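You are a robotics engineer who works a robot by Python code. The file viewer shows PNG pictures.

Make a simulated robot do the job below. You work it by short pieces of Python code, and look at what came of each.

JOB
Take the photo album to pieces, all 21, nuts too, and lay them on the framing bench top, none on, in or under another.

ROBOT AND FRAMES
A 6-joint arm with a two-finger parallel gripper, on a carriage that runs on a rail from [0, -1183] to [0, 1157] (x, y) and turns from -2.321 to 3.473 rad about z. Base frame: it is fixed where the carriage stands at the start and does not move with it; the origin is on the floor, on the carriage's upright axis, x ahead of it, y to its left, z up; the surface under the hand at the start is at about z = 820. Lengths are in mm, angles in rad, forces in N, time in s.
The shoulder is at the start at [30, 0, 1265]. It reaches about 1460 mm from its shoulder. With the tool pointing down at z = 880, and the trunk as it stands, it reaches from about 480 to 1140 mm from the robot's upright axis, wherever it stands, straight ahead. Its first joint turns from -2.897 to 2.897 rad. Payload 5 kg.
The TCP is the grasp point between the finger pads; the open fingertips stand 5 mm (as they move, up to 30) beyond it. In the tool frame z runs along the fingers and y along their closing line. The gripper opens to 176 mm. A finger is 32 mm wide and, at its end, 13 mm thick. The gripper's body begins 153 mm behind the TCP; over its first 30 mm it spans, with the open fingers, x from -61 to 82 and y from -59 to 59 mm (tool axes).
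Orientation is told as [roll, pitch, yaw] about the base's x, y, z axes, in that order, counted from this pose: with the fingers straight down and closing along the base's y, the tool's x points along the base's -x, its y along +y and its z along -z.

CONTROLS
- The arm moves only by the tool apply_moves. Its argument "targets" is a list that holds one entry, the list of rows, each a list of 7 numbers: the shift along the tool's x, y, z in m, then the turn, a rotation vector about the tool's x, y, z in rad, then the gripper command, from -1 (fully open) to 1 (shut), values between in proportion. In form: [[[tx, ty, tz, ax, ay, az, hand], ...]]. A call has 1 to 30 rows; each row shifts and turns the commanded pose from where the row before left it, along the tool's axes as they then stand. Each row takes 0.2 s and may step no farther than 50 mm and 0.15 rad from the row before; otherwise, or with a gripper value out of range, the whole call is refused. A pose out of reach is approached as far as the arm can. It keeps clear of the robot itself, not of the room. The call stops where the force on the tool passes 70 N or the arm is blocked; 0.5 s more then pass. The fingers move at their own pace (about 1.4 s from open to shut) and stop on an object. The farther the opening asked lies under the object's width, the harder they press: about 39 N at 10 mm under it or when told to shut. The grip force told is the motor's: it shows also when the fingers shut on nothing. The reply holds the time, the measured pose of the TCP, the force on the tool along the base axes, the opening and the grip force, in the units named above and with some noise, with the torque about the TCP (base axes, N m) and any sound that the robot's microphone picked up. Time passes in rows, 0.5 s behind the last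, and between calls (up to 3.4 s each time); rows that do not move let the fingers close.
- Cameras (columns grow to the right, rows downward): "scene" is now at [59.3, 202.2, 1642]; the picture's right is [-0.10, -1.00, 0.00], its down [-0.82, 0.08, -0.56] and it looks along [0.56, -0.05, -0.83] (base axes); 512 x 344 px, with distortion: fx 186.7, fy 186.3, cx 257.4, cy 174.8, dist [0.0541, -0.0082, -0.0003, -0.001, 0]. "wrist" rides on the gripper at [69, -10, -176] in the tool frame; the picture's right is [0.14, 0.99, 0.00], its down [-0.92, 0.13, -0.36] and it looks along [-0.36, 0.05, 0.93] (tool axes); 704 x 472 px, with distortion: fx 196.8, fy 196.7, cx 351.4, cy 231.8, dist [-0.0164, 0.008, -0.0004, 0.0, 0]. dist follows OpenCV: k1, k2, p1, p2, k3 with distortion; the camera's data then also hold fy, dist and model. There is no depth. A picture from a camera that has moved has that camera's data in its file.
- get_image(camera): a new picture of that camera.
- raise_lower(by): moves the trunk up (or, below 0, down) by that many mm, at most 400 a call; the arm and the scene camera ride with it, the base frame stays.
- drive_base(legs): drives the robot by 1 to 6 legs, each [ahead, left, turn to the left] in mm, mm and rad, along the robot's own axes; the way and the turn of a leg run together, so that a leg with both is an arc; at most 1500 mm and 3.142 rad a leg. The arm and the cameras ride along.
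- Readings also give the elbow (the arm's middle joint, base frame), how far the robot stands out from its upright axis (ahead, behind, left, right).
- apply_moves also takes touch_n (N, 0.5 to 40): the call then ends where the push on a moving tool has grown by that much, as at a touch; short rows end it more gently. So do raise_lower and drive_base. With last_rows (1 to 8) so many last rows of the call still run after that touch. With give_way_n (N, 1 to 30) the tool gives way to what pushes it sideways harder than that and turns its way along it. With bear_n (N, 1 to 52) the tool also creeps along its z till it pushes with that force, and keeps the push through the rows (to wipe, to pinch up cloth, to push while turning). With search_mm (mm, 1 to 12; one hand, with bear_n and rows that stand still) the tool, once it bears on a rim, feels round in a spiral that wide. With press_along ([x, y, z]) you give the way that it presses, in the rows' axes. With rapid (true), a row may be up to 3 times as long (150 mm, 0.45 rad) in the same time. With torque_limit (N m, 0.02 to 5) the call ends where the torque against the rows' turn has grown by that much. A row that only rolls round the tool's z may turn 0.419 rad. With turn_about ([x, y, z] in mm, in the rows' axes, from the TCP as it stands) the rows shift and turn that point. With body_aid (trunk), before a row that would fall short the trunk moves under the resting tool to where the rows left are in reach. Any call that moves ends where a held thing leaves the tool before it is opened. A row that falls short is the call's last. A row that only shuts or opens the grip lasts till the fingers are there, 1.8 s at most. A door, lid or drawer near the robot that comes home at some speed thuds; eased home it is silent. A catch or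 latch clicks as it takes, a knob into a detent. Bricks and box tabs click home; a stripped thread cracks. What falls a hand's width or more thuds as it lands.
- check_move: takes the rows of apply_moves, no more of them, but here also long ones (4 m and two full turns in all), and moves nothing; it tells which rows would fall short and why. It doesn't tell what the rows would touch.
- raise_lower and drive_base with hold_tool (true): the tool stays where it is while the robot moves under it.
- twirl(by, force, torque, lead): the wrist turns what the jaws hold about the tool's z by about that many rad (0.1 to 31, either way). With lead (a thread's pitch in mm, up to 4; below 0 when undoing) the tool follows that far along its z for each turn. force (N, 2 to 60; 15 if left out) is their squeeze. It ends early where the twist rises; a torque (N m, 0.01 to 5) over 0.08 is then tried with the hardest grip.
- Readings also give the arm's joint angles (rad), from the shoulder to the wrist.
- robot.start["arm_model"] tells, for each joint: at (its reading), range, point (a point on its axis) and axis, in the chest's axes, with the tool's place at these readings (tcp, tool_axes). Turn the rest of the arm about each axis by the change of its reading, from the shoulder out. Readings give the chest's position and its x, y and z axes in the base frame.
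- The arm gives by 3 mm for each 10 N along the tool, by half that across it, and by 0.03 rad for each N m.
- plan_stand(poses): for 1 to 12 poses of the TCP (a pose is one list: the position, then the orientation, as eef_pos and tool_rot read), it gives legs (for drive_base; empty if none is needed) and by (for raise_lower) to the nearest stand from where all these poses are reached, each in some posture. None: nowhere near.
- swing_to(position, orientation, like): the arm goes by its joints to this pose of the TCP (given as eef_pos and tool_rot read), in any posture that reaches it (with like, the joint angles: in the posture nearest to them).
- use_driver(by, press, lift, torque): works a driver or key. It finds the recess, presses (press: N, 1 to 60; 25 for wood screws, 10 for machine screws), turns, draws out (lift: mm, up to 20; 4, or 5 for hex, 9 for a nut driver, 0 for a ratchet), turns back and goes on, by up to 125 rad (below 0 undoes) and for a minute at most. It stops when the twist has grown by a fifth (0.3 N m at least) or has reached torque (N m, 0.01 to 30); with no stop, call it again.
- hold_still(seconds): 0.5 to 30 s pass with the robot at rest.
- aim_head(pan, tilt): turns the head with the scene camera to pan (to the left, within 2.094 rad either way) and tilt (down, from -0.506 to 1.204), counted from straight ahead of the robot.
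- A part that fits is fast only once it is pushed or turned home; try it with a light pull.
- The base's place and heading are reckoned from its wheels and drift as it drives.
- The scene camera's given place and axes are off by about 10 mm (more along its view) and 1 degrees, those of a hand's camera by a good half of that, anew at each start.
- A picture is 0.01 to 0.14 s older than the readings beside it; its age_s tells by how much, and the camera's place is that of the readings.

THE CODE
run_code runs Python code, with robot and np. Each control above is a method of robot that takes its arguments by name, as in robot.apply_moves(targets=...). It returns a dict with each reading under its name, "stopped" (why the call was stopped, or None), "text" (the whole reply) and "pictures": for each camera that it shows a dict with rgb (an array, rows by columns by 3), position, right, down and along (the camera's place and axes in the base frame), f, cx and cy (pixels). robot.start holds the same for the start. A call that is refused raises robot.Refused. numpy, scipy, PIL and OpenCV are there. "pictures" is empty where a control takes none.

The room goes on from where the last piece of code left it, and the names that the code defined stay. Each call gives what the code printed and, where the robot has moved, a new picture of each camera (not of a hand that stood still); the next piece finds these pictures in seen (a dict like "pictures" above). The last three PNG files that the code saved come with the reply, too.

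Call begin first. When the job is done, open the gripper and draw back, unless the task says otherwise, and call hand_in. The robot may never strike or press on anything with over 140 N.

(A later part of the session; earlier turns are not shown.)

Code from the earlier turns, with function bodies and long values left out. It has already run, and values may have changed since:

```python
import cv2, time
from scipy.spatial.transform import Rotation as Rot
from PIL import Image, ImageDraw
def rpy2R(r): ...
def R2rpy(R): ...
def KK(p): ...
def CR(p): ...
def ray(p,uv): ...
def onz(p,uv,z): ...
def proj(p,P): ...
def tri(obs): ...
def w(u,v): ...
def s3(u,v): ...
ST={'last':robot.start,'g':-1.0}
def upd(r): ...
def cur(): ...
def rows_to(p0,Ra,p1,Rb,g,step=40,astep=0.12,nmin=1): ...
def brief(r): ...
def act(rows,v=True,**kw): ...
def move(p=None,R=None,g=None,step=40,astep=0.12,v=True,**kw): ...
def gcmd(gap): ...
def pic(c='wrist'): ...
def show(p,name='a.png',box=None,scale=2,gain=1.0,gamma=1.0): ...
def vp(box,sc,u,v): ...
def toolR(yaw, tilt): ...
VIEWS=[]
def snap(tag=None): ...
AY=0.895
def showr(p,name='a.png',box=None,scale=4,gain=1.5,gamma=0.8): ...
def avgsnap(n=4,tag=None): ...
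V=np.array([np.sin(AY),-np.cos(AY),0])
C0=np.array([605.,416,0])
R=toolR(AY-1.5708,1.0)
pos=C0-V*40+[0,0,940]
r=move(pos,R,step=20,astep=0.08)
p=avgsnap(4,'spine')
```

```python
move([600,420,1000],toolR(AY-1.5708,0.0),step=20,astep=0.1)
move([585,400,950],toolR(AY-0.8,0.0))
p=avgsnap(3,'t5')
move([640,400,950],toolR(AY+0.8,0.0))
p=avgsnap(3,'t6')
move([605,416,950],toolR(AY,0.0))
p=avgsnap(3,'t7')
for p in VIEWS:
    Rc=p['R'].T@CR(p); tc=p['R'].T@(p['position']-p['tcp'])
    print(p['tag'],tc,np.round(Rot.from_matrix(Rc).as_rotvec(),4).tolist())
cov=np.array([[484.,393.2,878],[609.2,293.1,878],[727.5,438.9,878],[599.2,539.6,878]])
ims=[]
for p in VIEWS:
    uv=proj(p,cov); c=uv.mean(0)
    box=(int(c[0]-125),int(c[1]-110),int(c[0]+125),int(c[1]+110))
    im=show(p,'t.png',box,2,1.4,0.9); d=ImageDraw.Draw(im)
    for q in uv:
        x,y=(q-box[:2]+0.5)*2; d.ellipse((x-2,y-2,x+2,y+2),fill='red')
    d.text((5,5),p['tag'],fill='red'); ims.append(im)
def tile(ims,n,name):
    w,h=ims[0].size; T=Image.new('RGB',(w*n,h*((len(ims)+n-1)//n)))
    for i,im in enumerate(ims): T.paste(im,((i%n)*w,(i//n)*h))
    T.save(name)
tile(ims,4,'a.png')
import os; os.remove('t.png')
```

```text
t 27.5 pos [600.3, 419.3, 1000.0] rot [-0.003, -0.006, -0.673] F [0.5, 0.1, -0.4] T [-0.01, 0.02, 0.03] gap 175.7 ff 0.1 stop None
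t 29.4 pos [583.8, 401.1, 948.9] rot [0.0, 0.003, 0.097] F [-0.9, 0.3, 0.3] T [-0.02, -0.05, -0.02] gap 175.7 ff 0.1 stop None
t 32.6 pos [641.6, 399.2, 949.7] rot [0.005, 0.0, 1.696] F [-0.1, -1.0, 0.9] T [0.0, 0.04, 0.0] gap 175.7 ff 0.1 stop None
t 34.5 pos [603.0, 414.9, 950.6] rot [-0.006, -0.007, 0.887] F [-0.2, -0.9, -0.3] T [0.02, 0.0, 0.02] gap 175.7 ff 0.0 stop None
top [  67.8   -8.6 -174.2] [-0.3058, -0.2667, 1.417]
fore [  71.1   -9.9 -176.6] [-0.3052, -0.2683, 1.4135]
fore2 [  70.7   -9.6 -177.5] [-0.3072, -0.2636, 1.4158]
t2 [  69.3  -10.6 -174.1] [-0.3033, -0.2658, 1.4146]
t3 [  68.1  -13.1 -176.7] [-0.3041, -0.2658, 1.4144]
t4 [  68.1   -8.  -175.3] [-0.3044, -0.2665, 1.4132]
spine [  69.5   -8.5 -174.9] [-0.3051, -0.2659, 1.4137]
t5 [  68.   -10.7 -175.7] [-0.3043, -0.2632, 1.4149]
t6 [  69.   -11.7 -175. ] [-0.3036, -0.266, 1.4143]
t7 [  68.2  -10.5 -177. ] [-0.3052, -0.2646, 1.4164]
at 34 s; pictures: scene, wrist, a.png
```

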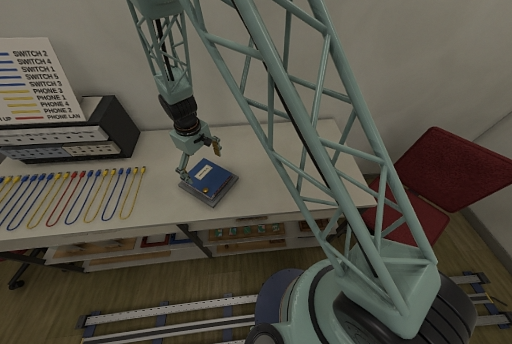

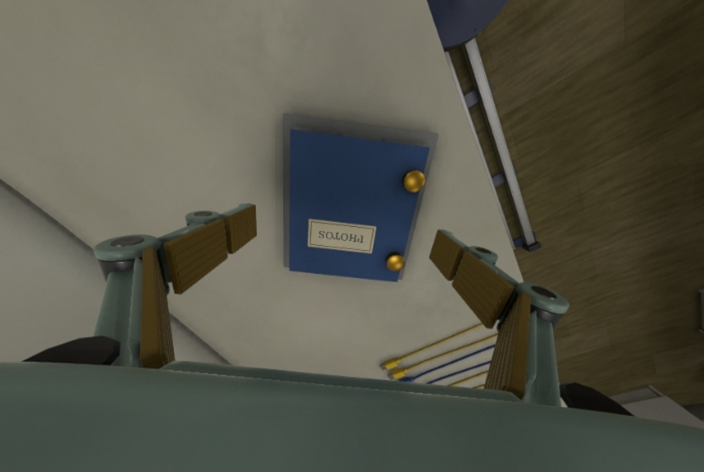

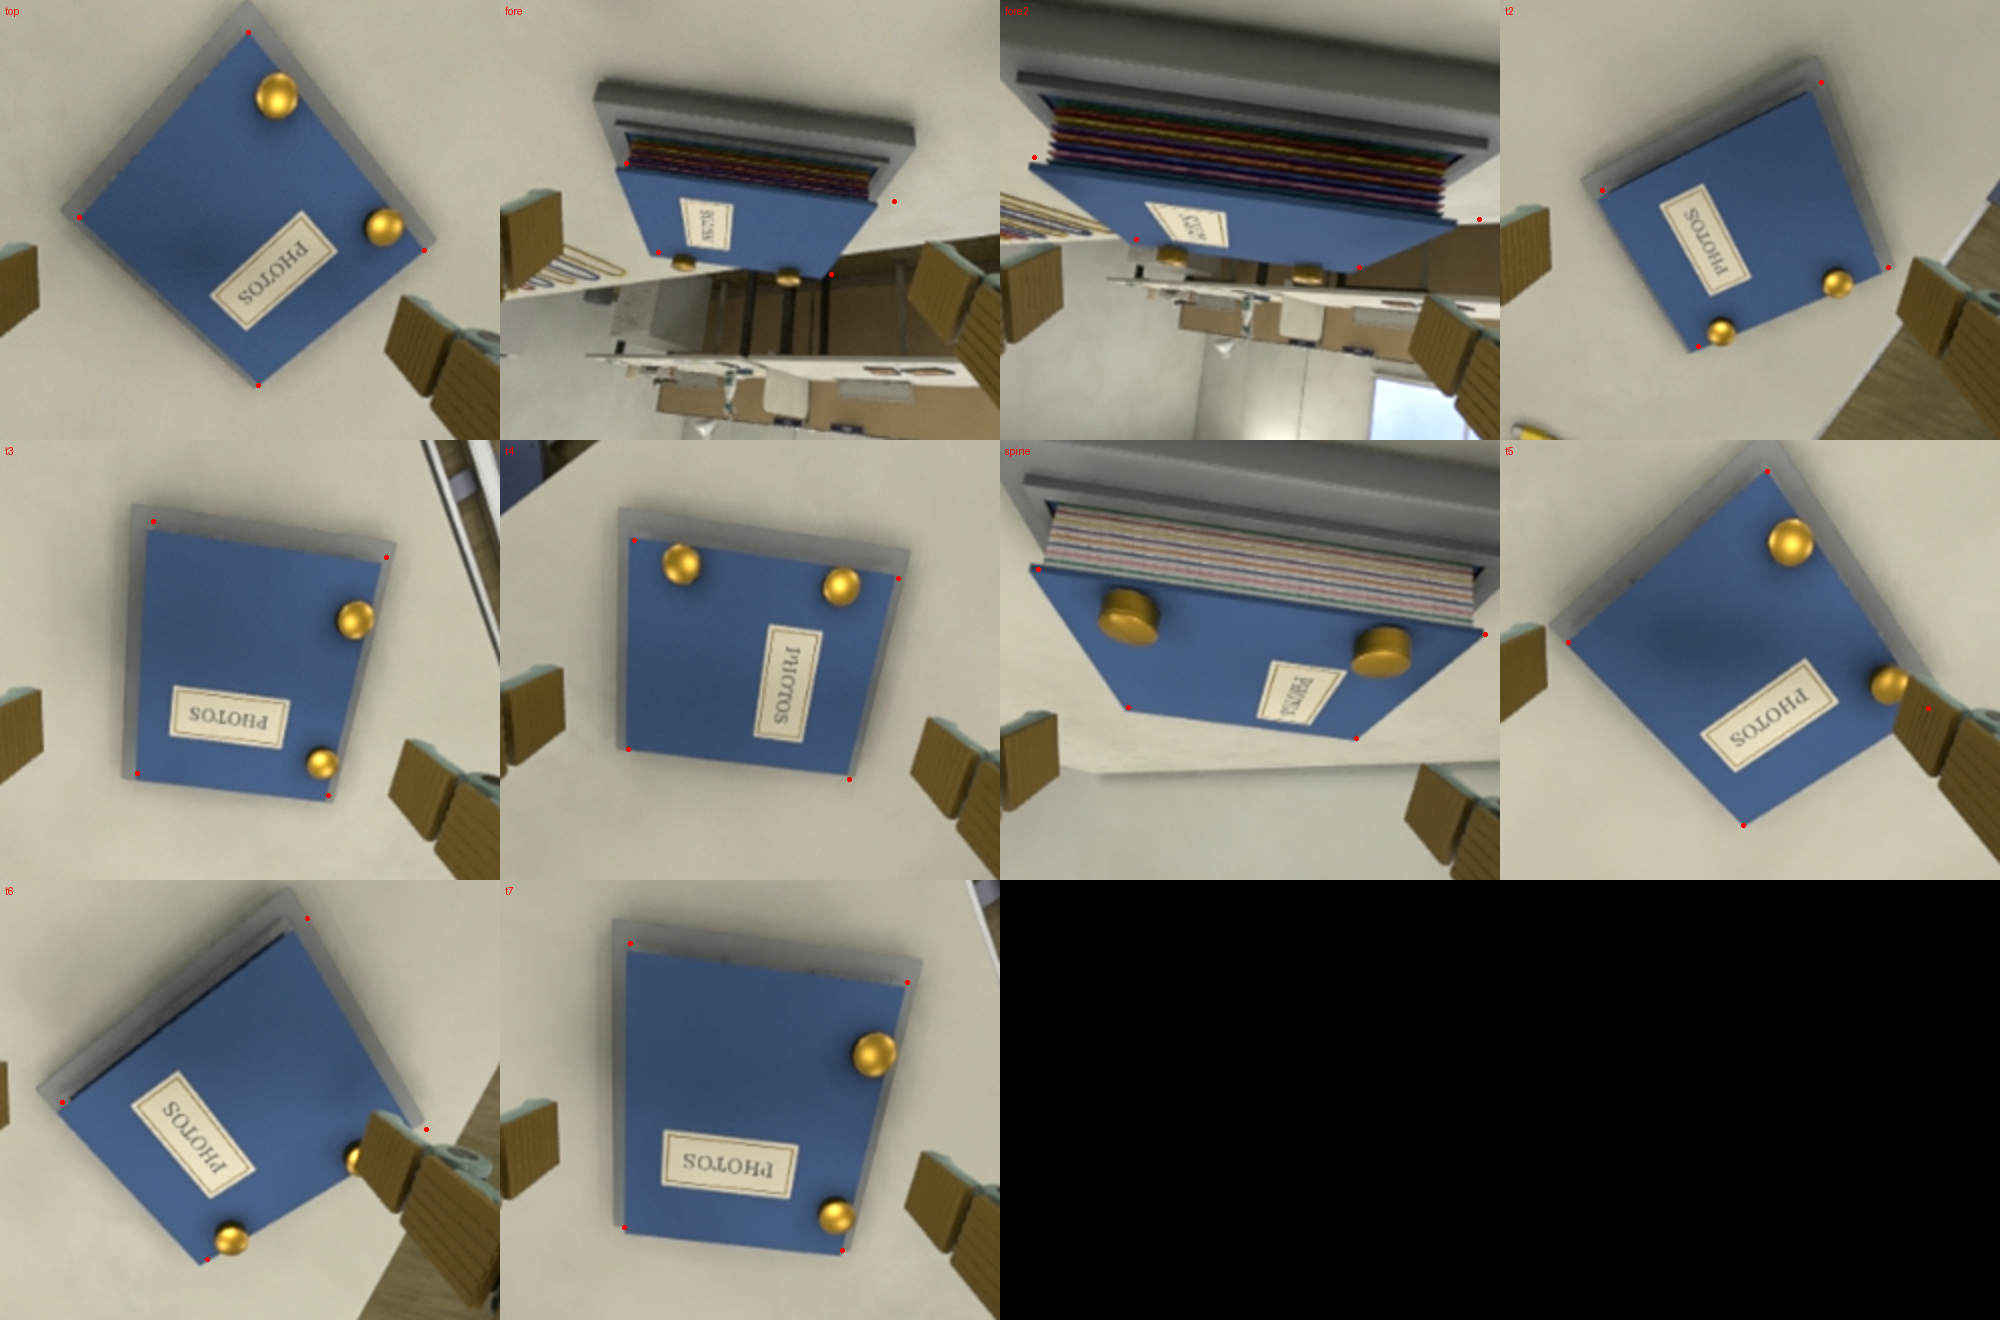

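```python
np.set_printoptions(precision=2,suppress=True,linewidth=170)
for i in range(5):
    r=robot.get_image(camera='wrist'); p=r['pictures']['wrist']; print(p['position'],np.round(p['along'],4).tolist())
print(r['text'],r['taken'])
for i in range(5):
    r=robot.hold_still(seconds=0.5); print(r['eef_pos'],r['tool_rot'],r['joint angles'],r['force'],r['finger_gap'],r['chest position'])
for i in range(5):
    r=robot.apply_moves(targets=[[[0,0,0,0,0,0,-1]]]); print(r['eef_pos'],r['tool_rot'],r['joint angles'],r['force'],r['finger_gap'],[ (k,v['position']) for k,v in r['pictures'].items()])
```

```text
[ 566.5  355.1 1127.2] [0.1959, 0.3113, -0.9299]
[ 566.5  355.1 1127.2] [0.1959, 0.3113, -0.9299]
[ 566.5  355.1 1127.2] [0.1959, 0.3113, -0.9299]
[ 566.5  355.1 1127.2] [0.1959, 0.3113, -0.9299]
[ 566.5  355.1 1127.2] [0.1959, 0.3113, -0.9299]
taken 
[603.2, 415.1, 950.4] [-0.004, -0.004, 0.89] [-0.63, 0.768, 0.0, 1.977, -0.009, 0.389, -0.251] [0.6, -0.4, -0.4] 175.7 [-0.2, -0.1, 1265.4]
[603.2, 415.1, 950.4] [-0.004, -0.004, 0.89] [-0.63, 0.768, 0.0, 1.977, -0.009, 0.389, -0.253] [0.4, 0.2, 0.6] 175.7 [-0.2, -0.1, 1265.4]
[603.3, 415.1, 950.4] [-0.004, -0.004, 0.89] [-0.63, 0.768, 0.0, 1.977, -0.009, 0.389, -0.253] [-0.4, -0.1, -0.2] 175.7 [-0.2, -0.1, 1265.4]
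[603.2, 415.1, 950.4] [-0.004, -0.004, 0.89] [-0.63, 0.768, 0.0, 1.977, -0.009, 0.389, -0.253] [0.2, -0.1, -0.3] 175.7 [-0.2, -0.1, 1265.4]
[603.2, 415.1, 950.4] [-0.004, -0.004, 0.89] [-0.63, 0.768, 0.0, 1.977, -0.009, 0.389, -0.253] [0.2, -0.4, 0.1] 175.7 [-0.2, -0.1, 1265.4]
[603.2, 415.1, 950.4] [-0.004, -0.004, 0.89] [-0.63, 0.768, 0.0, 1.977, -0.009, 0.389, -0.253] [0.3, 0.5, 0.1] 175.7 []
[603.2, 415.1, 950.4] [-0.004, -0.004, 0.89] [-0.63, 0.768, 0.0, 1.977, -0.009, 0.389, -0.253] [0.0, -0.5, 0.4] 175.7 []
[603.2, 415.1, 950.4] [-0.004, -0.004, 0.89] [-0.63, 0.768, 0.0, 1.977, -0.009, 0.389, -0.253] [0.4, -0.4, -0.4] 175.7 []
[603.2, 415.1, 950.4] [-0.004, -0.004, 0.89] [-0.63, 0.768, 0.0, 1.977, -0.009, 0.389, -0.253] [0.3, -0.5, -0.2] 175.7 []
[603.2, 415.1, 950.4] [-0.004, -0.004, 0.89] [-0.63, 0.768, 0.0, 1.977, -0.009, 0.389, -0.253] [-0.6, -0.2, 0.4] 175.7 []
at 39 s; pictures: scene, wrist
```

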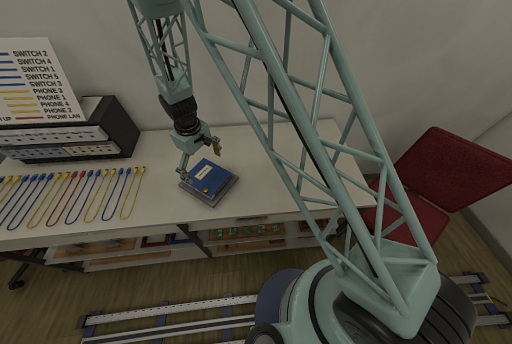

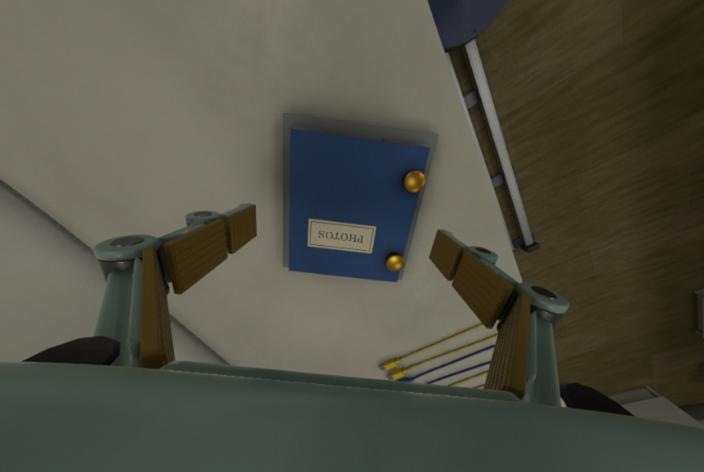

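```python
from scipy.optimize import least_squares
from scipy.ndimage import map_coordinates, gaussian_filter1d
def corr(p,c):
    q=dict(p); R=CR(p); q['position']=np.array(p['position'])+R@c[:3]
    R2=R@Rot.from_rotvec(c[3:6]).as_matrix(); q['right'],q['down'],q['along']=R2.T; return q
# clicked corners (tile coords), order A(spine,-U) C(fore,-U) D(fore,+U) B(spine,+U)
clk={0:[(249,33),(79,218),(258,386),(423,250)],1:[(825,279),(877,204),(616,170),(651,256)],2:[(1350,273),(1456,224),(1029,168),(1132,246)],
3:[(1881,274),(1812,92),(1599,200),(1690,353)],4:[(381,563),(148,530),(135,780),(328,801)],5:[(629,539),(625,749),(848,776),(897,575)],
6:[(1030,571),(1125,708),(1356,740),(1485,636)],7:[(1768,472),(1567,643),(1744,826),None],8:[None,(293,932),(59,1112),(200,1265)],9:[(906,988),(628,950),(625,1233),(841,1255)]}
obs=[]
for i,p in enumerate(VIEWS):
    c=proj(p,cov).mean(0); bx=np.array([int(c[0]-125),int(c[1]-110)])
    for j,q in enumerate(clk[i]):
        if q is None: continue
        obs.append((i,j,bx+(np.array(q)-[(i%4)*500,(i//4)*440]+0.5)/2-0.5))
def rect(cx,cy,z,a,L,W):
    u=np.array([np.cos(a),np.sin(a),0]);v=np.array([np.sin(a),-np.cos(a),0]);c=np.array([cx,cy,z])
    return np.array([c-u*L/2-v*W/2,c-u*L/2+v*W/2,c+u*L/2+v*W/2,c+u*L/2-v*W/2])
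def res(x):
    P=rect(*x[6:12]); cs=[corr(p,x[:6]) for p in VIEWS[:10]]
    return np.concatenate([proj(cs[i],P[j])[0]-uv for i,j,uv in obs])
x0=np.r_[np.zeros(6),605,416,878,AY,187,160]
s=least_squares(res,x0,x_scale=[1,1,1,.005,.005,.005,1,1,1,.005,1,1]); np.set_printoptions(precision=4)
print(s.x,np.sqrt(np.mean(s.fun**2)))
X1=s.x
lab=onz(corr(VIEWS[9],X1[:6]),[np.array([int(proj(VIEWS[9],cov).mean(0)[0]-125),int(proj(VIEWS[9],cov).mean(0)[1]-110)])+(np.array(q)-[500,880]+0.5)/2-0.5 for q in [(798,1145),(664,1130),(661,1185),(790,1198)]],X1[8])
print(lab)
def edge_pts(p,A,B,img,sign,n=20,rng=2.5,t0=0.1,t1=0.9,inside=None):
    # returns subpixel edge points near the projected segment; sign=+1: img rises toward 'inside'
    ts=np.linspace(t0,t1,n); P=A+(B-A)*ts[:,None]; uv=proj(p,P); uv2=proj(p,P+(B-A)*0.01)
    d=uv2-uv; d/=np.linalg.norm(d,axis=1)[:,None]; nr=np.c_[-d[:,1],d[:,0]]
    ci=proj(p,inside)[0]; nr*=np.sign(((ci-uv)*nr).sum(1))[:,None]
    ss=np.arange(-rng-1.5,rng+1.501,0.1); out=[]
    for k in range(n):
        prof=np.mean([map_coordinates(img,(uv[k]+d[k]*o+nr[k]*ss[:,None])[:,::-1].T,order=1) for o in (-1,0,1)],0)
        g=gaussian_filter1d(prof,6,order=1)*sign; g[:15]=-1e9; g[-15:]=-1e9
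        m=np.argmax(g)
        if 15<m<len(ss)-16: out.append((ts[k],uv[k]+nr[k]*ss[m],nr[k],g[m]*10))
    return out
def lines(x,cam):
    P=rect(*x[6:12]); Lb=rect(x[12],x[13],x[8],x[9],x[14],x[15]); out=[]
    for k in range(4):
        A,B=P[k],P[(k+1)%4]; o=(A+B)/2-P.mean(0)
        dz=np.array([0,0,-x[16]]) if (cam-(A+B)/2)@o>0 else np.zeros(3)
        out.append((A+dz,B+dz,'c',P.mean(0)))
    for k in range(4): out.append((Lb[k],Lb[(k+1)%4],'l',Lb.mean(0)))
    return out
x=np.r_[X1,lab.mean(0)[:2],np.linalg.norm(lab[1]-lab[2]),np.linalg.norm(lab[0]-lab[1]),3.0]
for it in range(3):
    E=[]
    for i,p in enumerate(VIEWS[:10]):
        q=corr(p,x[:6]); rgb=p['rgb'].astype(float); bl=rgb[...,2]-rgb[...,0]
        for k,(A,B,t,ins) in enumerate(lines(x,q['position'])):
            if p['tag'] in('fore','fore2') and k==1: continue
            e=edge_pts(q,A,B,bl if t=='c' else rgb[...,0],1,n=12 if t=='c' else 6,inside=ins,rng=1.8)
            e=[a for a in e if a[3]>8]
            if e: E.append((i,k,np.array([a[0] for a in e]),np.array([a[1] for a in e]),np.array([a[2] for a in e])))
    def res2(x):
        cs=[corr(p,x[:6]) for p in VIEWS[:10]]; Ls=[lines(x,c['position']) for c in cs]; o=[]
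        for i,k,ts,uv,nr in E:
            A,B=Ls[i][k][:2]; o.append(((proj(cs[i],A+(B-A)*ts[:,None])-uv)*nr).sum(1))
        return np.concatenate(o)
    s=least_squares(res2,x,loss='soft_l1',f_scale=0.3,x_scale=[1,1,1,.005,.005,.005,1,1,1,.005,1,1,1,1,1,1,1]); x=s.x
    print(x,np.sqrt(np.mean(s.fun**2)),np.median(abs(s.fun)),len(s.fun))
CAL=x[:6].copy(); XC=x.copy()
```

```text
[  2.2329   1.9873  -6.1934   0.0087   0.0093  -0.0051 602.9303 420.8481 879.5194   0.9123 190.0658 164.0862] 0.6834257218894588
[[581.5874 450.2387 879.5194]
 [654.1186 394.3397 879.5194]
 [679.7326 426.7734 879.5194]
 [605.8155 483.047  879.5194]]
[  2.9299   2.7901  -5.9385   0.0084   0.0098  -0.0079 603.0635 420.9681 881.0152   0.9149 189.7334 163.888  629.8353 439.1463  41.5717  92.1035   3.1975] 0.39081488399974995 0.23463916905892773 661
[  2.8855   2.7765  -5.9668   0.0083   0.0099  -0.0077 603.0736 420.9779 881.0158   0.9148 189.7497 163.8981 629.8553 439.1486  41.6071  92.1307   3.2374] 0.38745201337195717 0.20938405250392034 662
[  2.8574   2.7745  -5.9449   0.0083   0.01    -0.0078 603.0781 420.9684 881.0099   0.9149 189.7479 163.8932 629.8534 439.1408  41.5992  92.1258   3.2191] 0.389971896961669 0.20425026557396433 662
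at 39 s; pictures: none, as the robot has not moved
```

```python
np.set_printoptions(precision=2)
AY=XC[9]; U=np.array([np.cos(AY),np.sin(AY),0]); V=np.array([np.sin(AY),-np.cos(AY),0]); Z=np.array([0,0,1.]); C0=np.array([XC[6],XC[7],0])
def W(u,v,z): return C0+U*u+V*v+Z*z
def A_(P): P=np.array(P)-C0; return np.stack([P@U,P@V,P@Z],-1)
CV=[corr(p,CAL) for p in VIEWS]
def rp(box,sc,u,v):  # pixel of a 180-degree rotated crop
    w=(box[2]-box[0])*sc;h=(box[3]-box[1])*sc
    return vp(box,sc,w-1-u,h-1-v)
def onplane(p,uv,P0,n):
    d=ray(p,uv);o=p['position']; return o+d*(((P0-o)@n)/(d@n))[:,None]
# nut centres from brass blobs
def nutblobs(p):
    rgb=p['rgb'].astype(float); m=((rgb[...,0]-rgb[...,2])>25)&(rgb[...,0]>1.25*rgb[...,1]-5)
    return m
bx=(200,40,500,240); sp=CV[6]; fo=CV[2]
for v in (-78,-79,-80):
    print(v,A_(onplane(sp,[rp(bx,5,*q) for q in [(183,405),(183,540),(1256,558),(1228,698)]],W(0,v,0),V)))
for v in (76,78):
    print(v,A_(onplane(fo,[rp(bx,5,*q) for q in [(267,255),(266,276),(265,297),(262,319),(260,338),(258,360),(257,379),(256,398),(1258,386),(1254,409),(1252,430),(1247,452),(1245,473),(1241,496),(1238,516),(1234,535)]],W(0,v,0),V)))
print('nut tops',A_(onz(sp,[rp(bx,5,*q) for q in [(337,303),(487,292),(970,370),(1120,410)]],893)))
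print('nut bottoms',A_(onz(sp,[rp(bx,5,*q) for q in [(400,394),(1050,490)]],881)))
print('jig',A_(onz(fo,[rp(bx,5,*q) for q in [(6,590),(1452,805)]],820)))
print('jig',A_(onplane(fo,[rp(bx,5,*q) for q in [(12,482),(1472,692)]],W(0,103,0),V)))
def ortho(p,z,u0,u1,v0,v1,s=5,gain=1.4):
    uu,vv=np.meshgrid(np.arange(u0,u1,1/s),np.arange(v0,v1,1/s))
    P=C0+uu[...,None]*U+vv[...,None]*V+Z*z
    uv=proj(p,P.reshape(-1,3)).reshape(*uu.shape,2).astype(np.float32)
    a=cv2.remap(p['rgb'].astype(np.float32),uv[...,0],uv[...,1],cv2.INTER_CUBIC)
    return Image.fromarray(np.clip(a*gain,0,255).astype(np.uint8))
ims=[]
for i in (4,5,9,0):
    im=ortho(CV[i],893,-90,90,-95,-45,8); d=ImageDraw.Draw(im)
    for u in range(-90,90,10): d.line((8*(u+90),0,8*(u+90),8),fill='red'); d.text((8*(u+90)+2,8),str(u),fill='red')
    for v in range(-90,-45,10): d.line((0,8*(v+95),8,8*(v+95)),fill='red'); d.text((10,8*(v+95)-5),str(v),fill='red')
    ims.append(im)
tile(ims,1,'a.png')
```

```text
-78 [[ 93.11 -78.   871.04]
 [ 93.3  -78.   843.3 ]
 [-92.96 -78.   872.73]
 [-94.58 -78.   844.59]]
-79 [[ 92.46 -79.   871.78]
 [ 92.65 -79.   844.24]
 [-92.35 -79.   873.46]
 [-93.97 -79.   845.52]]
-80 [[ 91.8  -80.   872.53]
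 [ 92.   -80.   845.17]
 [-91.75 -80.   874.2 ]
 [-93.35 -80.   846.44]]
76 [[-92.67  76.   873.28]
 [-92.48  76.   869.28]
 [-92.29  76.   865.27]
 [-92.46  76.   861.01]
 [-92.49  76.   857.33]
 [-92.47  76.   853.06]
 [-92.32  76.   849.39]
 [-92.16  76.   845.7 ]
 [ 90.04  76.   874.76]
 [ 90.02  76.   870.47]
 [ 90.28  76.   866.59]
 [ 90.05  76.   862.43]
 [ 90.32  76.   858.52]
 [ 90.29  76.   854.18]
 [ 90.36  76.   850.41]
 [ 90.21  76.   846.78]]
78 [[-91.66  78.   873.99]
 [-91.47  78.   870.04]
 [-91.28  78.   866.07]
 [-91.45  78.   861.86]
 [-91.48  78.   858.22]
 [-91.46  78.   854.  ]
 [-91.31  78.   850.37]
 [-91.16  78.   846.73]
 [ 88.98  78.   875.45]
 [ 88.95  78.   871.22]
 [ 89.22  78.   867.38]
 [ 88.99  78.   863.27]
 [ 89.25  78.   859.4 ]
 [ 89.23  78.   855.11]
 [ 89.29  78.   851.38]
 [ 89.15  78.   847.79]]
nut tops [[ 67.42 -74.48 893.  ]
 [ 44.53 -63.13 893.  ]
 [-43.46 -66.18 893.  ]
 [-67.92 -72.39 893.  ]]
nut bottoms [[ 53.42 -79.89 881.  ]
 [-56.59 -79.71 881.  ]]
jig [[-118.32  101.54  820.  ]
 [ 118.18   99.33  820.  ]]
jig [[-117.67  103.    839.49]
 [ 115.19  103.    841.2 ]]
at 39 s; pictures: a.png
```

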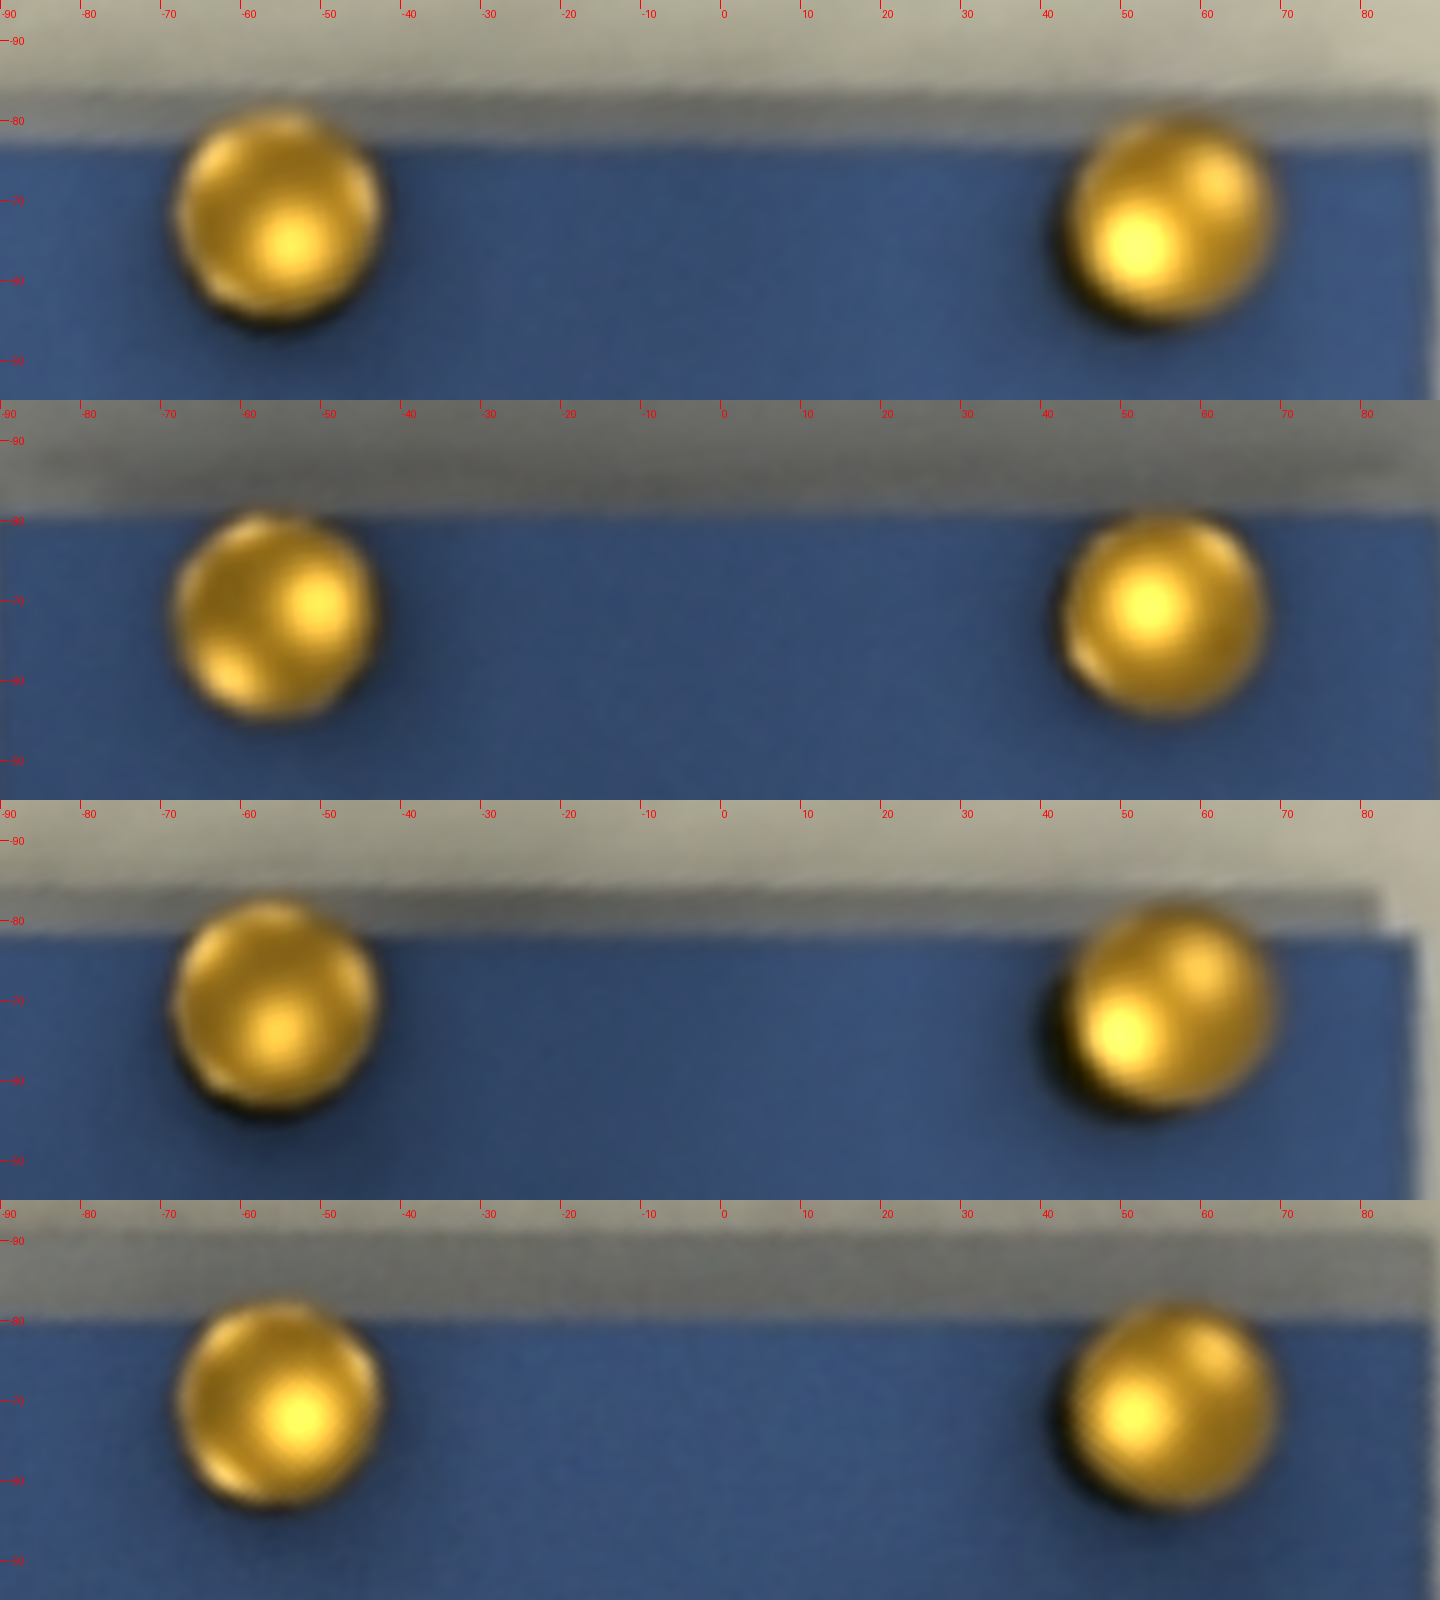

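```python
def settle(s=0.6):
    return upd(robot.hold_still(seconds=s))
def goto(p,R=None,g=None,tol=0.25,atol=0.002,n=3,v=True,**kw):
    if R is None: R=cur()[1]
    R=rpy2R(R) if np.ndim(R)==1 else R
    p=np.array(p,float)
    r=move(p,R,g,v=False,**kw)
    if r['stopped']: brief(r); return r
    for i in range(n+1):
        r=settle(); p0,Ra=cur()
        if i==n or (np.linalg.norm(p0-p)<tol and np.linalg.norm(Rot.from_matrix(Ra.T@R).as_rotvec())<atol): break
        r=move(p,R,v=False)
        if r['stopped']: break
    if v: brief(r)
    return r
def grip(gap,v=False,n=1):
    r=act([[0,0,0,0,0,0,gcmd(gap)]]*n,v=v); return r
def touch_down(dist,tn=2.0,step=1.5,v=True):
    p0,R=cur(); r=act(rows_to(p0,R,p0-Z*dist,R,ST['g'],step=step),v=v,touch_n=tn); return r
RA=toolR(AY,0)
move([700,100,950],RA)
goto([700,100,850],RA)
r=touch_down(35); print(r['text'])
r=settle(1.0); brief(r)
```

```text
t 41.0 pos [699.9, 100.1, 951.6] rot [0.009, 0.001, 0.92] F [0.4, -0.7, 1.3] T [0.1, 0.07, 0.02] gap 175.7 ff 0.2 stop None
t 45.9 pos [700.1, 99.4, 849.1] rot [0.0, 0.0, 0.912] F [0.1, -0.2, 0.0] T [-0.01, 0.01, 0.0] gap 175.7 ff 0.1 stop None
t 50.2 pos [700.4, 99.2, 824.6] rot [0.001, 0.0, 0.912] F [-0.7, -0.4, 1.0] T [0.02, -0.01, 0.0] gap 175.7 ff 0.4 stop stopped in row 19: the force on the tool changed by as much as was asked; the commanded pose now lies on the row's line, as far along as the tool got
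t: 50.2
eef_pos: [700.4, 99.2, 824.6]
tool_rot: [0.001, 0.0, 0.912]
force: [-0.7, -0.4, 1.0]
wrist_torque: [0.02, -0.01, 0.0]
finger_gap: 175.7
finger_force: 0.4
joint angles: [-0.147, 0.937, 0.0, 2.028, 0.005, 0.175, -0.768]
elbow: [573.8, 80.0, 1617.1]
joints allow a turn about the tool's z of: [3.665, -2.269]
trunk travel left (down, up): [-232.0, 118.0]
robot x, y, heading: [-2.4, -0.3, 0.005]
stands out: [800.0, 247.0, 1387.0, 1413.0]
chest position: [-0.1, 0.2, 1264.6]
chest axes: [[1.0, 0.0, 0.0001], [0.0, 1.0, 0.0], [-0.0001, 0.0, 1.0]]
head pan, tilt: [-0.098, 0.974]
stopped in row 19: the force on the tool changed by as much as was asked; the commanded pose now lies on the row's line, as far along as the tool got
t 51.2 pos [700.4, 99.2, 824.6] rot [0.001, 0.0, 0.912] F [-0.3, -0.4, 0.3] T [0.04, 0.01, 0.02] gap 175.7 ff 0.0 stop None
at 51 s; pictures: scene, wrist
```

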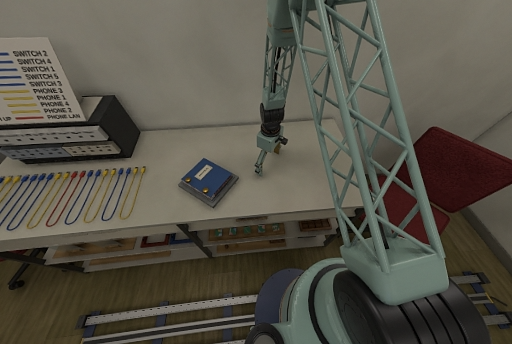

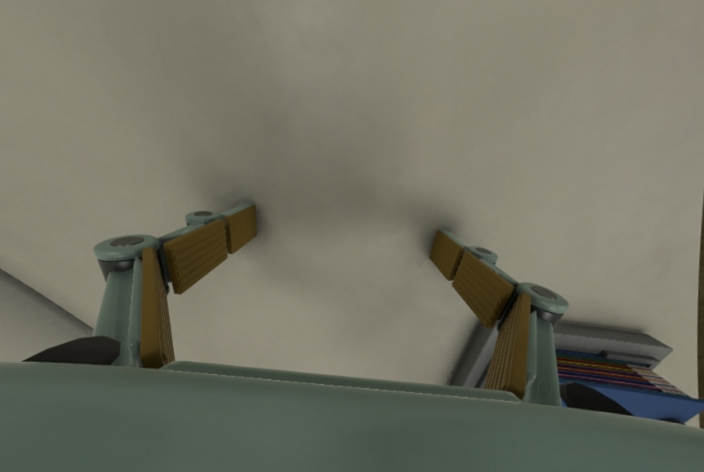

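```python
TIP={175.7:824.6}; FP={}
for gap,up in [(168,8),(162,8),(156,8),(150,8),(120,16),(60,20),(34,10),(24,6),(12,6),(0,6)]:
    p0,_=cur(); move(p0+Z*up,RA,v=False)
    grip(gap); r=settle(); g0=r['finger_gap']
    r=touch_down(25,tn=2.5,step=1.0,v=False); z1=r['eef_pos'][2]; st=r['stopped'] is not None
    r=settle(); print(gap,g0,r['finger_gap'],z1,r['eef_pos'],r['tool_rot'],r['force'],r['wrist_torque'],r['finger_force'],st)
    TIP[r['finger_gap']]=r['eef_pos'][2]; FP[gap]=avgsnap(1,'f%d'%gap)
tile([show(FP[g],'a.png',(150,130,550,370),2,1.5) for g in (156,60,24,0)],2,'a.png')
move(cur()[0]+Z*30,RA)
```

```text
168 167.9 167.9 828.1 [700.2, 101.4, 828.1] [-0.003, 0.001, 0.921] [0.1, -0.6, 0.7] [0.04, 0.03, 0.02] 0.3 True
162 161.4 162.1 830.6 [701.7, 99.7, 830.6] [0.001, 0.001, 0.911] [0.9, -0.6, 1.3] [0.05, 0.03, -0.03] 0.3 True
156 155.4 156.1 831.3 [701.1, 100.8, 831.3] [0.0, 0.002, 0.92] [0.2, 0.9, 0.2] [0.0, 0.0, 0.0] 0.4 True
150 149.5 150.0 834.6 [700.6, 99.4, 834.6] [-0.002, 0.001, 0.912] [-0.3, 1.1, 1.0] [0.03, 0.01, -0.01] 0.2 True
120 119.5 119.5 842.1 [700.7, 100.2, 842.1] [-0.002, 0.001, 0.912] [0.3, -0.1, 0.2] [0.03, -0.01, 0.01] 0.0 True
60 60.5 60.5 849.4 [700.6, 100.0, 849.5] [0.003, -0.007, 0.92] [-0.2, -0.3, 0.3] [0.01, 0.0, 0.03] 0.1 True
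34 34.1 34.1 849.7 [700.7, 101.0, 849.7] [-0.001, 0.0, 0.911] [-0.5, -0.5, -0.6] [0.0, 0.02, 0.0] 0.0 True
24 24.2 24.3 850.5 [702.5, 100.9, 847.6] [0.002, 0.002, 0.916] [0.0, 0.1, -1.0] [0.0, 0.01, -0.02] 0.0 True
12 12.7 12.7 848.4 [700.4, 100.4, 848.4] [0.002, 0.002, 0.916] [-0.5, -0.2, -0.3] [-0.03, 0.0, 0.02] 0.1 True
0 0.0 0.0 845.3 [700.9, 99.8, 846.7] [0.002, 0.002, 0.916] [-0.2, 0.6, 0.1] [0.05, 0.02, 0.06] 27.0 True
t 101.3 pos [700.9, 100.9, 876.9] rot [-0.007, -0.004, 0.916] F [-0.9, 0.1, 0.4] T [0.01, -0.09, 0.0] gap 0.0 ff 27.4 stop None
at 101 s; pictures: scene, wrist, a.png
```

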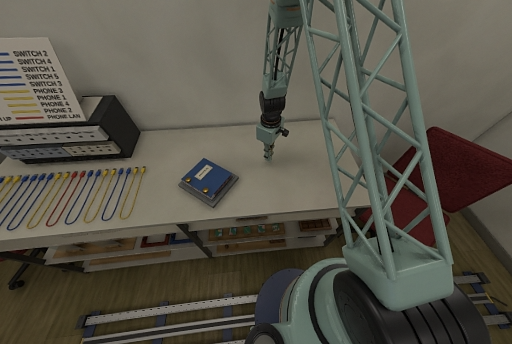

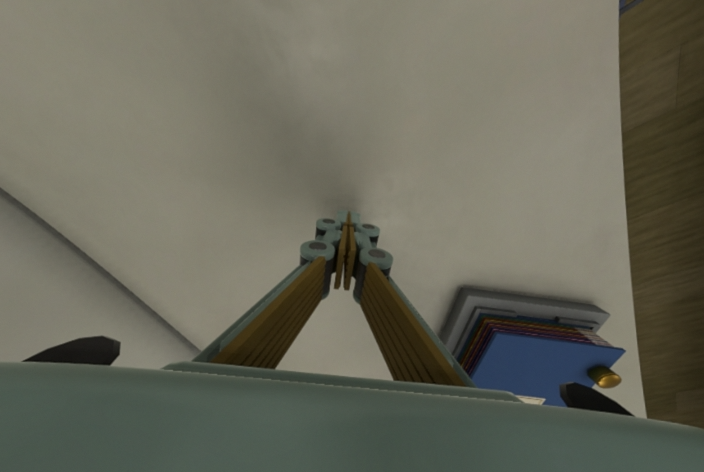

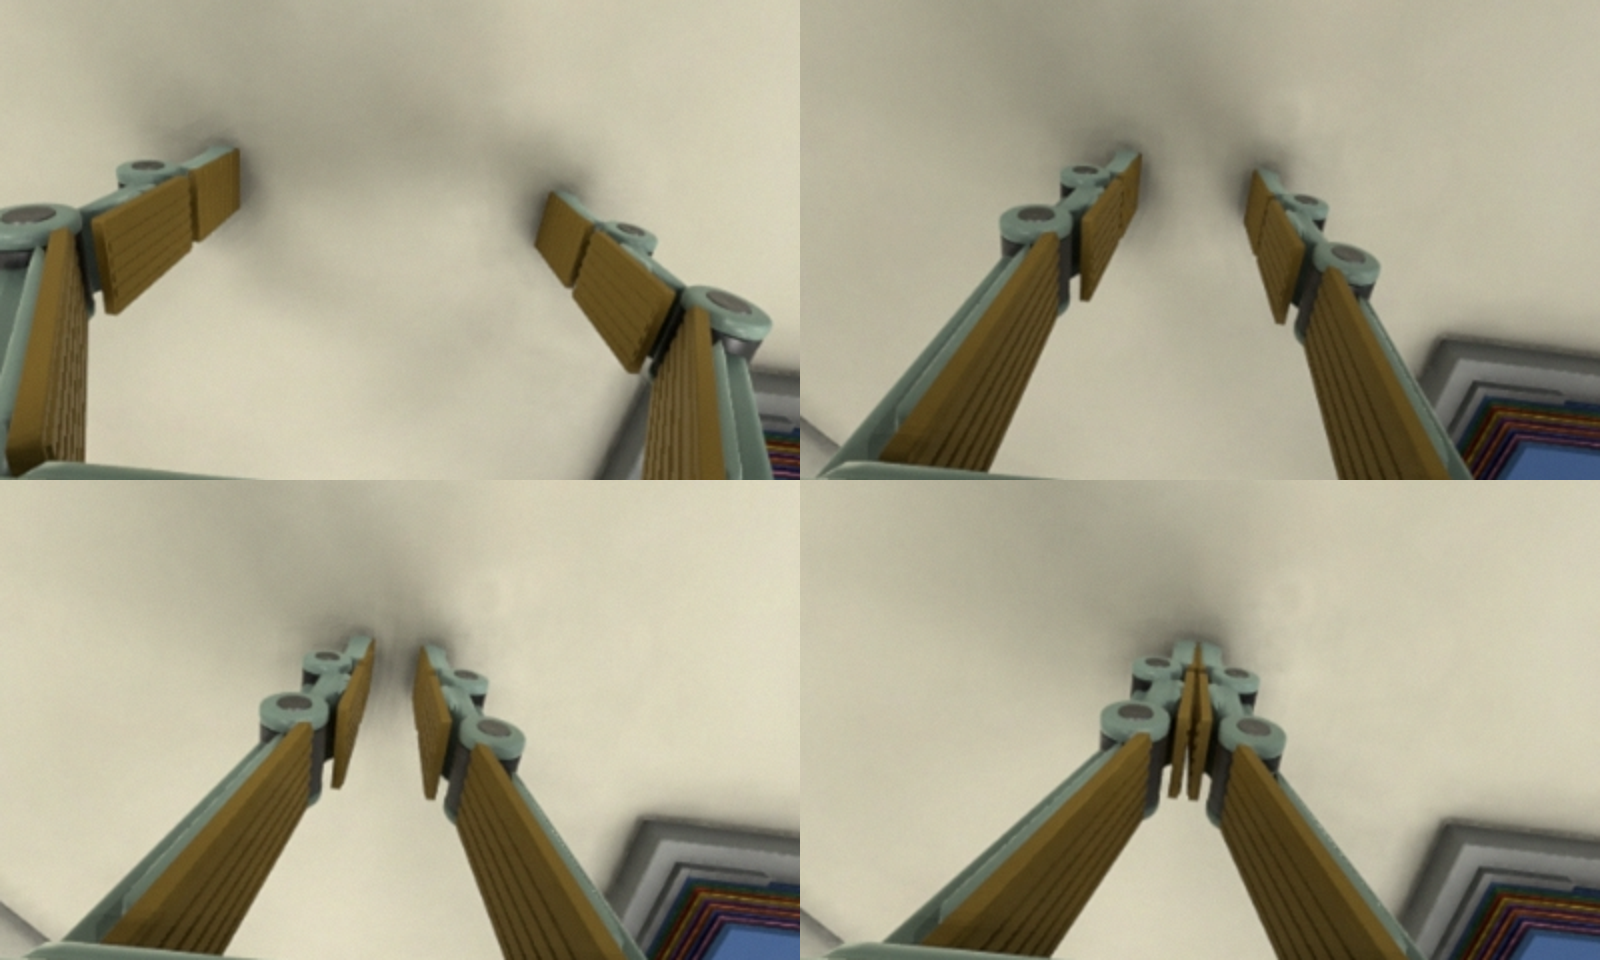

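```python
grip(176)
move([700,100,960],RA,v=False); move(W(0,0,940),RA)
TC=np.array([69.,-10,-176])
def fit_cam(p,x=None):
    # 6-dof fit of camera to the known cover; returns the correction on top of CAL
    q0=corr(p,CAL); d=np.zeros(6); rgb=p['rgb'].astype(float); bl=rgb[...,2]-rgb[...,0]
    for it in range(2):
        q=corr(q0,d); L=lines(XC,q['position']); E=[]
        for (A,B,t,ins) in L:
            e=[a for a in edge_pts(q,A,B,bl if t=='c' else rgb[...,0],1,n=20 if t=='c' else 8,inside=ins,rng=2.5) if a[3]>8]
            if e: E.append((A,B,np.array([a[0] for a in e]),np.array([a[1] for a in e]),np.array([a[2] for a in e])))
        f=lambda d: np.concatenate([((proj(corr(q0,np.r_[d,0,0,0]),A+(B-A)*ts[:,None])-uv)*nr).sum(1) for A,B,ts,uv,nr in E])
        s=least_squares(f,d[:3],loss='soft_l1',f_scale=0.3); d=np.r_[s.x,0,0,0]
    return corr(q0,d)
ref=None
for i in range(8):
    s=1 if i%2 else -1
    act([[0,0,0.004,0,0,0,-1],[0,0,0,0,0,0,-1],[0,0,-0.004,0,0,0,-1]],v=False); r=settle(1.0); p=avgsnap(1)
    if ref is None: ref=p
    a=np.float32(cv2.cvtColor(ref['rgb'].astype(np.uint8),cv2.COLOR_RGB2GRAY)[90:300,265:430]); b=np.float32(cv2.cvtColor(p['rgb'].astype(np.uint8),cv2.COLOR_RGB2GRAY)[90:300,265:430])
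    M=np.eye(2,3,dtype=np.float32); _,M=cv2.findTransformECC(a,b,M,cv2.MOTION_AFFINE,(3,100,1e-7))
    c=M@np.array([82,105,1])-[82,105]
    print(r['eef_pos'],r['tool_rot'],r['joint angles'],r['chest position'],p['position'],'img shift',c,'scale',round(float(np.sqrt(np.linalg.det(M[:,:2]))),4))
```

```text
t 106.5 pos [604.4, 423.0, 938.0] rot [0.0, 0.006, 0.907] F [0.1, 0.5, 0.5] T [0.0, 0.03, 0.0] gap 176.1 ff 0.1 stop None
[604.6, 422.4, 938.7] [0.005, 0.001, 0.905] [-0.63, 0.791, 0.0, 1.962, 0.012, 0.393, -0.286] [-0.0, 0.2, 1264.6] [ 572.7  360.  1112.4] img shift [-0. -0.] scale 1.0
[603.6, 421.5, 939.1] [0.005, 0.001, 0.905] [-0.632, 0.789, 0.0, 1.963, 0.012, 0.393, -0.286] [-0.0, 0.2, 1264.6] [ 571.   360.6 1115.2] img shift [-0.72  0.24] scale 0.9955
[604.9, 421.3, 939.3] [0.005, 0.001, 0.905] [-0.63, 0.789, 0.0, 1.962, 0.012, 0.393, -0.286] [-0.0, 0.2, 1264.6] [ 571.8  360.9 1114.4] img shift [-0.06 -0.12] scale 0.9965
[604.9, 421.3, 939.3] [0.005, 0.001, 0.905] [-0.63, 0.789, 0.0, 1.962, 0.012, 0.393, -0.286] [-0.0, 0.2, 1264.6] [ 571.8  360.8 1114.3] img shift [-0.06 -0.09] scale 0.9966
[604.8, 421.3, 939.5] [0.005, 0.001, 0.905] [-0.63, 0.789, 0.0, 1.962, 0.012, 0.393, -0.286] [-0.0, 0.2, 1264.6] [ 571.7  360.8 1114.6] img shift [-0.09 -0.04] scale 0.9955
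[605.1, 421.2, 940.0] [0.005, 0.001, 0.905] [-0.63, 0.789, 0.0, 1.962, 0.012, 0.394, -0.286] [-0.0, 0.2, 1264.6] [ 572.2  360.5 1116. ] img shift [ 0.1  -0.16] scale 0.9941
[604.9, 421.4, 939.2] [0.005, 0.001, 0.905] [-0.63, 0.791, 0.0, 1.962, 0.012, 0.393, -0.286] [-0.0, 0.2, 1264.6] [ 572.7  359.7 1115.1] img shift [0.05 0.03] scale 0.9967
[604.9, 421.4, 939.3] [0.005, 0.001, 0.905] [-0.63, 0.789, 0.0, 1.962, 0.012, 0.393, -0.286] [-0.0, 0.2, 1264.6] [ 572.7  359.7 1115.1] img shift [0.04 0.06] scale 0.9964
at 122 s; pictures: scene, wrist
```

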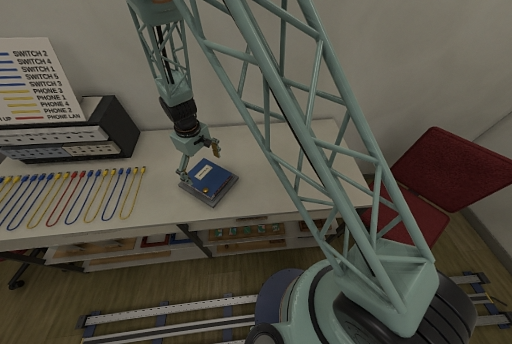

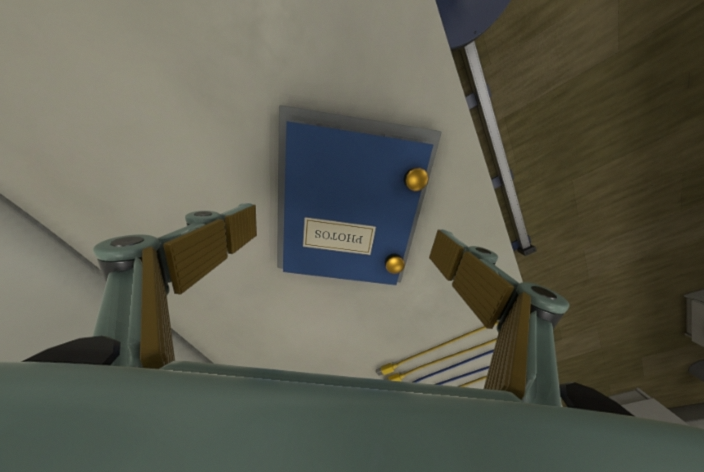

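```python
RC=Rot.from_matrix([p['R'].T@CR(p) for p in VIEWS]).mean().as_matrix(); tcs=np.array([p['R'].T@(p['position']-p['tcp']) for p in VIEWS]); print(tcs.mean(0),tcs.std(0))
def fromtcp(p):
    q=dict(p); q['position']=p['tcp']+p['R']@TC; q['right'],q['down'],q['along']=(p['R']@RC).T; return q
idx=list(range(10))+list(range(len(VIEWS)-8,len(VIEWS)))[:3]
def calib(Vs,x):
    for it in range(2):
        E=[]
        for i,p in enumerate(Vs):
            q=corr(p,x[:6]); rgb=p['rgb'].astype(float); bl=rgb[...,2]-rgb[...,0]
            for k,(A,B,t,ins) in enumerate(lines(x,q['position'])):
                if p['tag'] in('fore','fore2') and k==1: continue
                e=edge_pts(q,A,B,bl if t=='c' else rgb[...,0],1,n=12 if t=='c' else 6,inside=ins,rng=2.5)
                e=[a for a in e if a[3]>8]
                if e: E.append((i,k,np.array([a[0] for a in e]),np.array([a[1] for a in e]),np.array([a[2] for a in e])))
        def res2(x):
            cs=[corr(p,x[:6]) for p in Vs]; Ls=[lines(x,c['position']) for c in cs]; o=[]
            for i,k,ts,uv,nr in E:
                A,B=Ls[i][k][:2]; o.append(((proj(cs[i],A+(B-A)*ts[:,None])-uv)*nr).sum(1))
            return np.concatenate(o)
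        s=least_squares(res2,x,loss='soft_l1',f_scale=0.3,x_scale=[1,1,1,.005,.005,.005,1,1,1,.005,1,1,1,1,1,1,1]); x=s.x
    ii=np.concatenate([[e[0]]*len(e[2]) for e in E])
    print(np.round(x,4).tolist(),np.sqrt(np.mean(s.fun**2)),np.median(abs(s.fun)),len(s.fun),[round(float(np.sqrt(np.mean(s.fun[ii==i]**2))),2) for i in range(len(Vs))])
    return x
xa=calib([VIEWS[i] for i in idx],XC); xb=calib([fromtcp(VIEWS[i]) for i in idx],XC)
```

```text
[  68.76  -10.7  -175.46] [0.82 1.19 0.92]
[2.87, 2.0536, -6.9327, 0.0063, 0.01, -0.0075, 602.928, 421.0994, 880.6572, 0.9144, 190.4911, 164.7175, 629.8556, 439.2888, 41.7386, 92.5528, 3.2896] 0.3977193592532081 0.2059173613049006 862 [0.32, 0.45, 0.52, 0.26, 0.56, 0.32, 0.34, 0.37, 0.43, 0.32, 0.42, 0.31, 0.46]
[3.7845, 0.5797, -5.1828, 0.0029, 0.007, -0.0004, 601.351, 421.1624, 881.3359, 0.9066, 189.1472, 163.5046, 628.2715, 438.9766, 41.4069, 91.9405, 3.1666] 0.42598732064510675 0.211476189333345 862 [0.34, 0.54, 0.34, 0.28, 0.55, 0.34, 0.29, 0.54, 0.32, 0.62, 0.65, 0.14, 0.19]
at 122 s; pictures: none, as the robot has not moved
```

```python
def toolcam(c):
    q=dict(VIEWS[0]); q['position']=TC.copy(); q['right'],q['down'],q['along']=RC.T; return corr(q,c)
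ims=[]
for g,tz in [(168,8.4),(156,12.3),(120,22.4),(60,29.7)]:
    p=FP[g]; gg=p['gap']
    for sgn in (-1,1):
        P=np.array([[16,sgn*gg/2,tz],[-16,sgn*gg/2,tz]])
        uv=proj(toolcam(xb[:6]),P); uva=proj(toolcam(xa[:6]),P); c=uv.mean(0); box=(int(c[0]-24),int(c[1]-24),int(c[0]+24),int(c[1]+24))
        im=show(p,'a.png',box,10,1.6); d=ImageDraw.Draw(im)
        for q in uv: x_,y_=(q-box[:2]+0.5)*10; d.ellipse((x_-3,y_-3,x_+3,y_+3),fill='red')
        for q in uva: x_,y_=(q-box[:2]+0.5)*10; d.ellipse((x_-3,y_-3,x_+3,y_+3),fill='blue')
        d.text((5,5),f'{g} {sgn} {box}',fill='red'); ims.append(im)
tile(ims,4,'a.png')
```

```text
at 122 s; pictures: a.png
```

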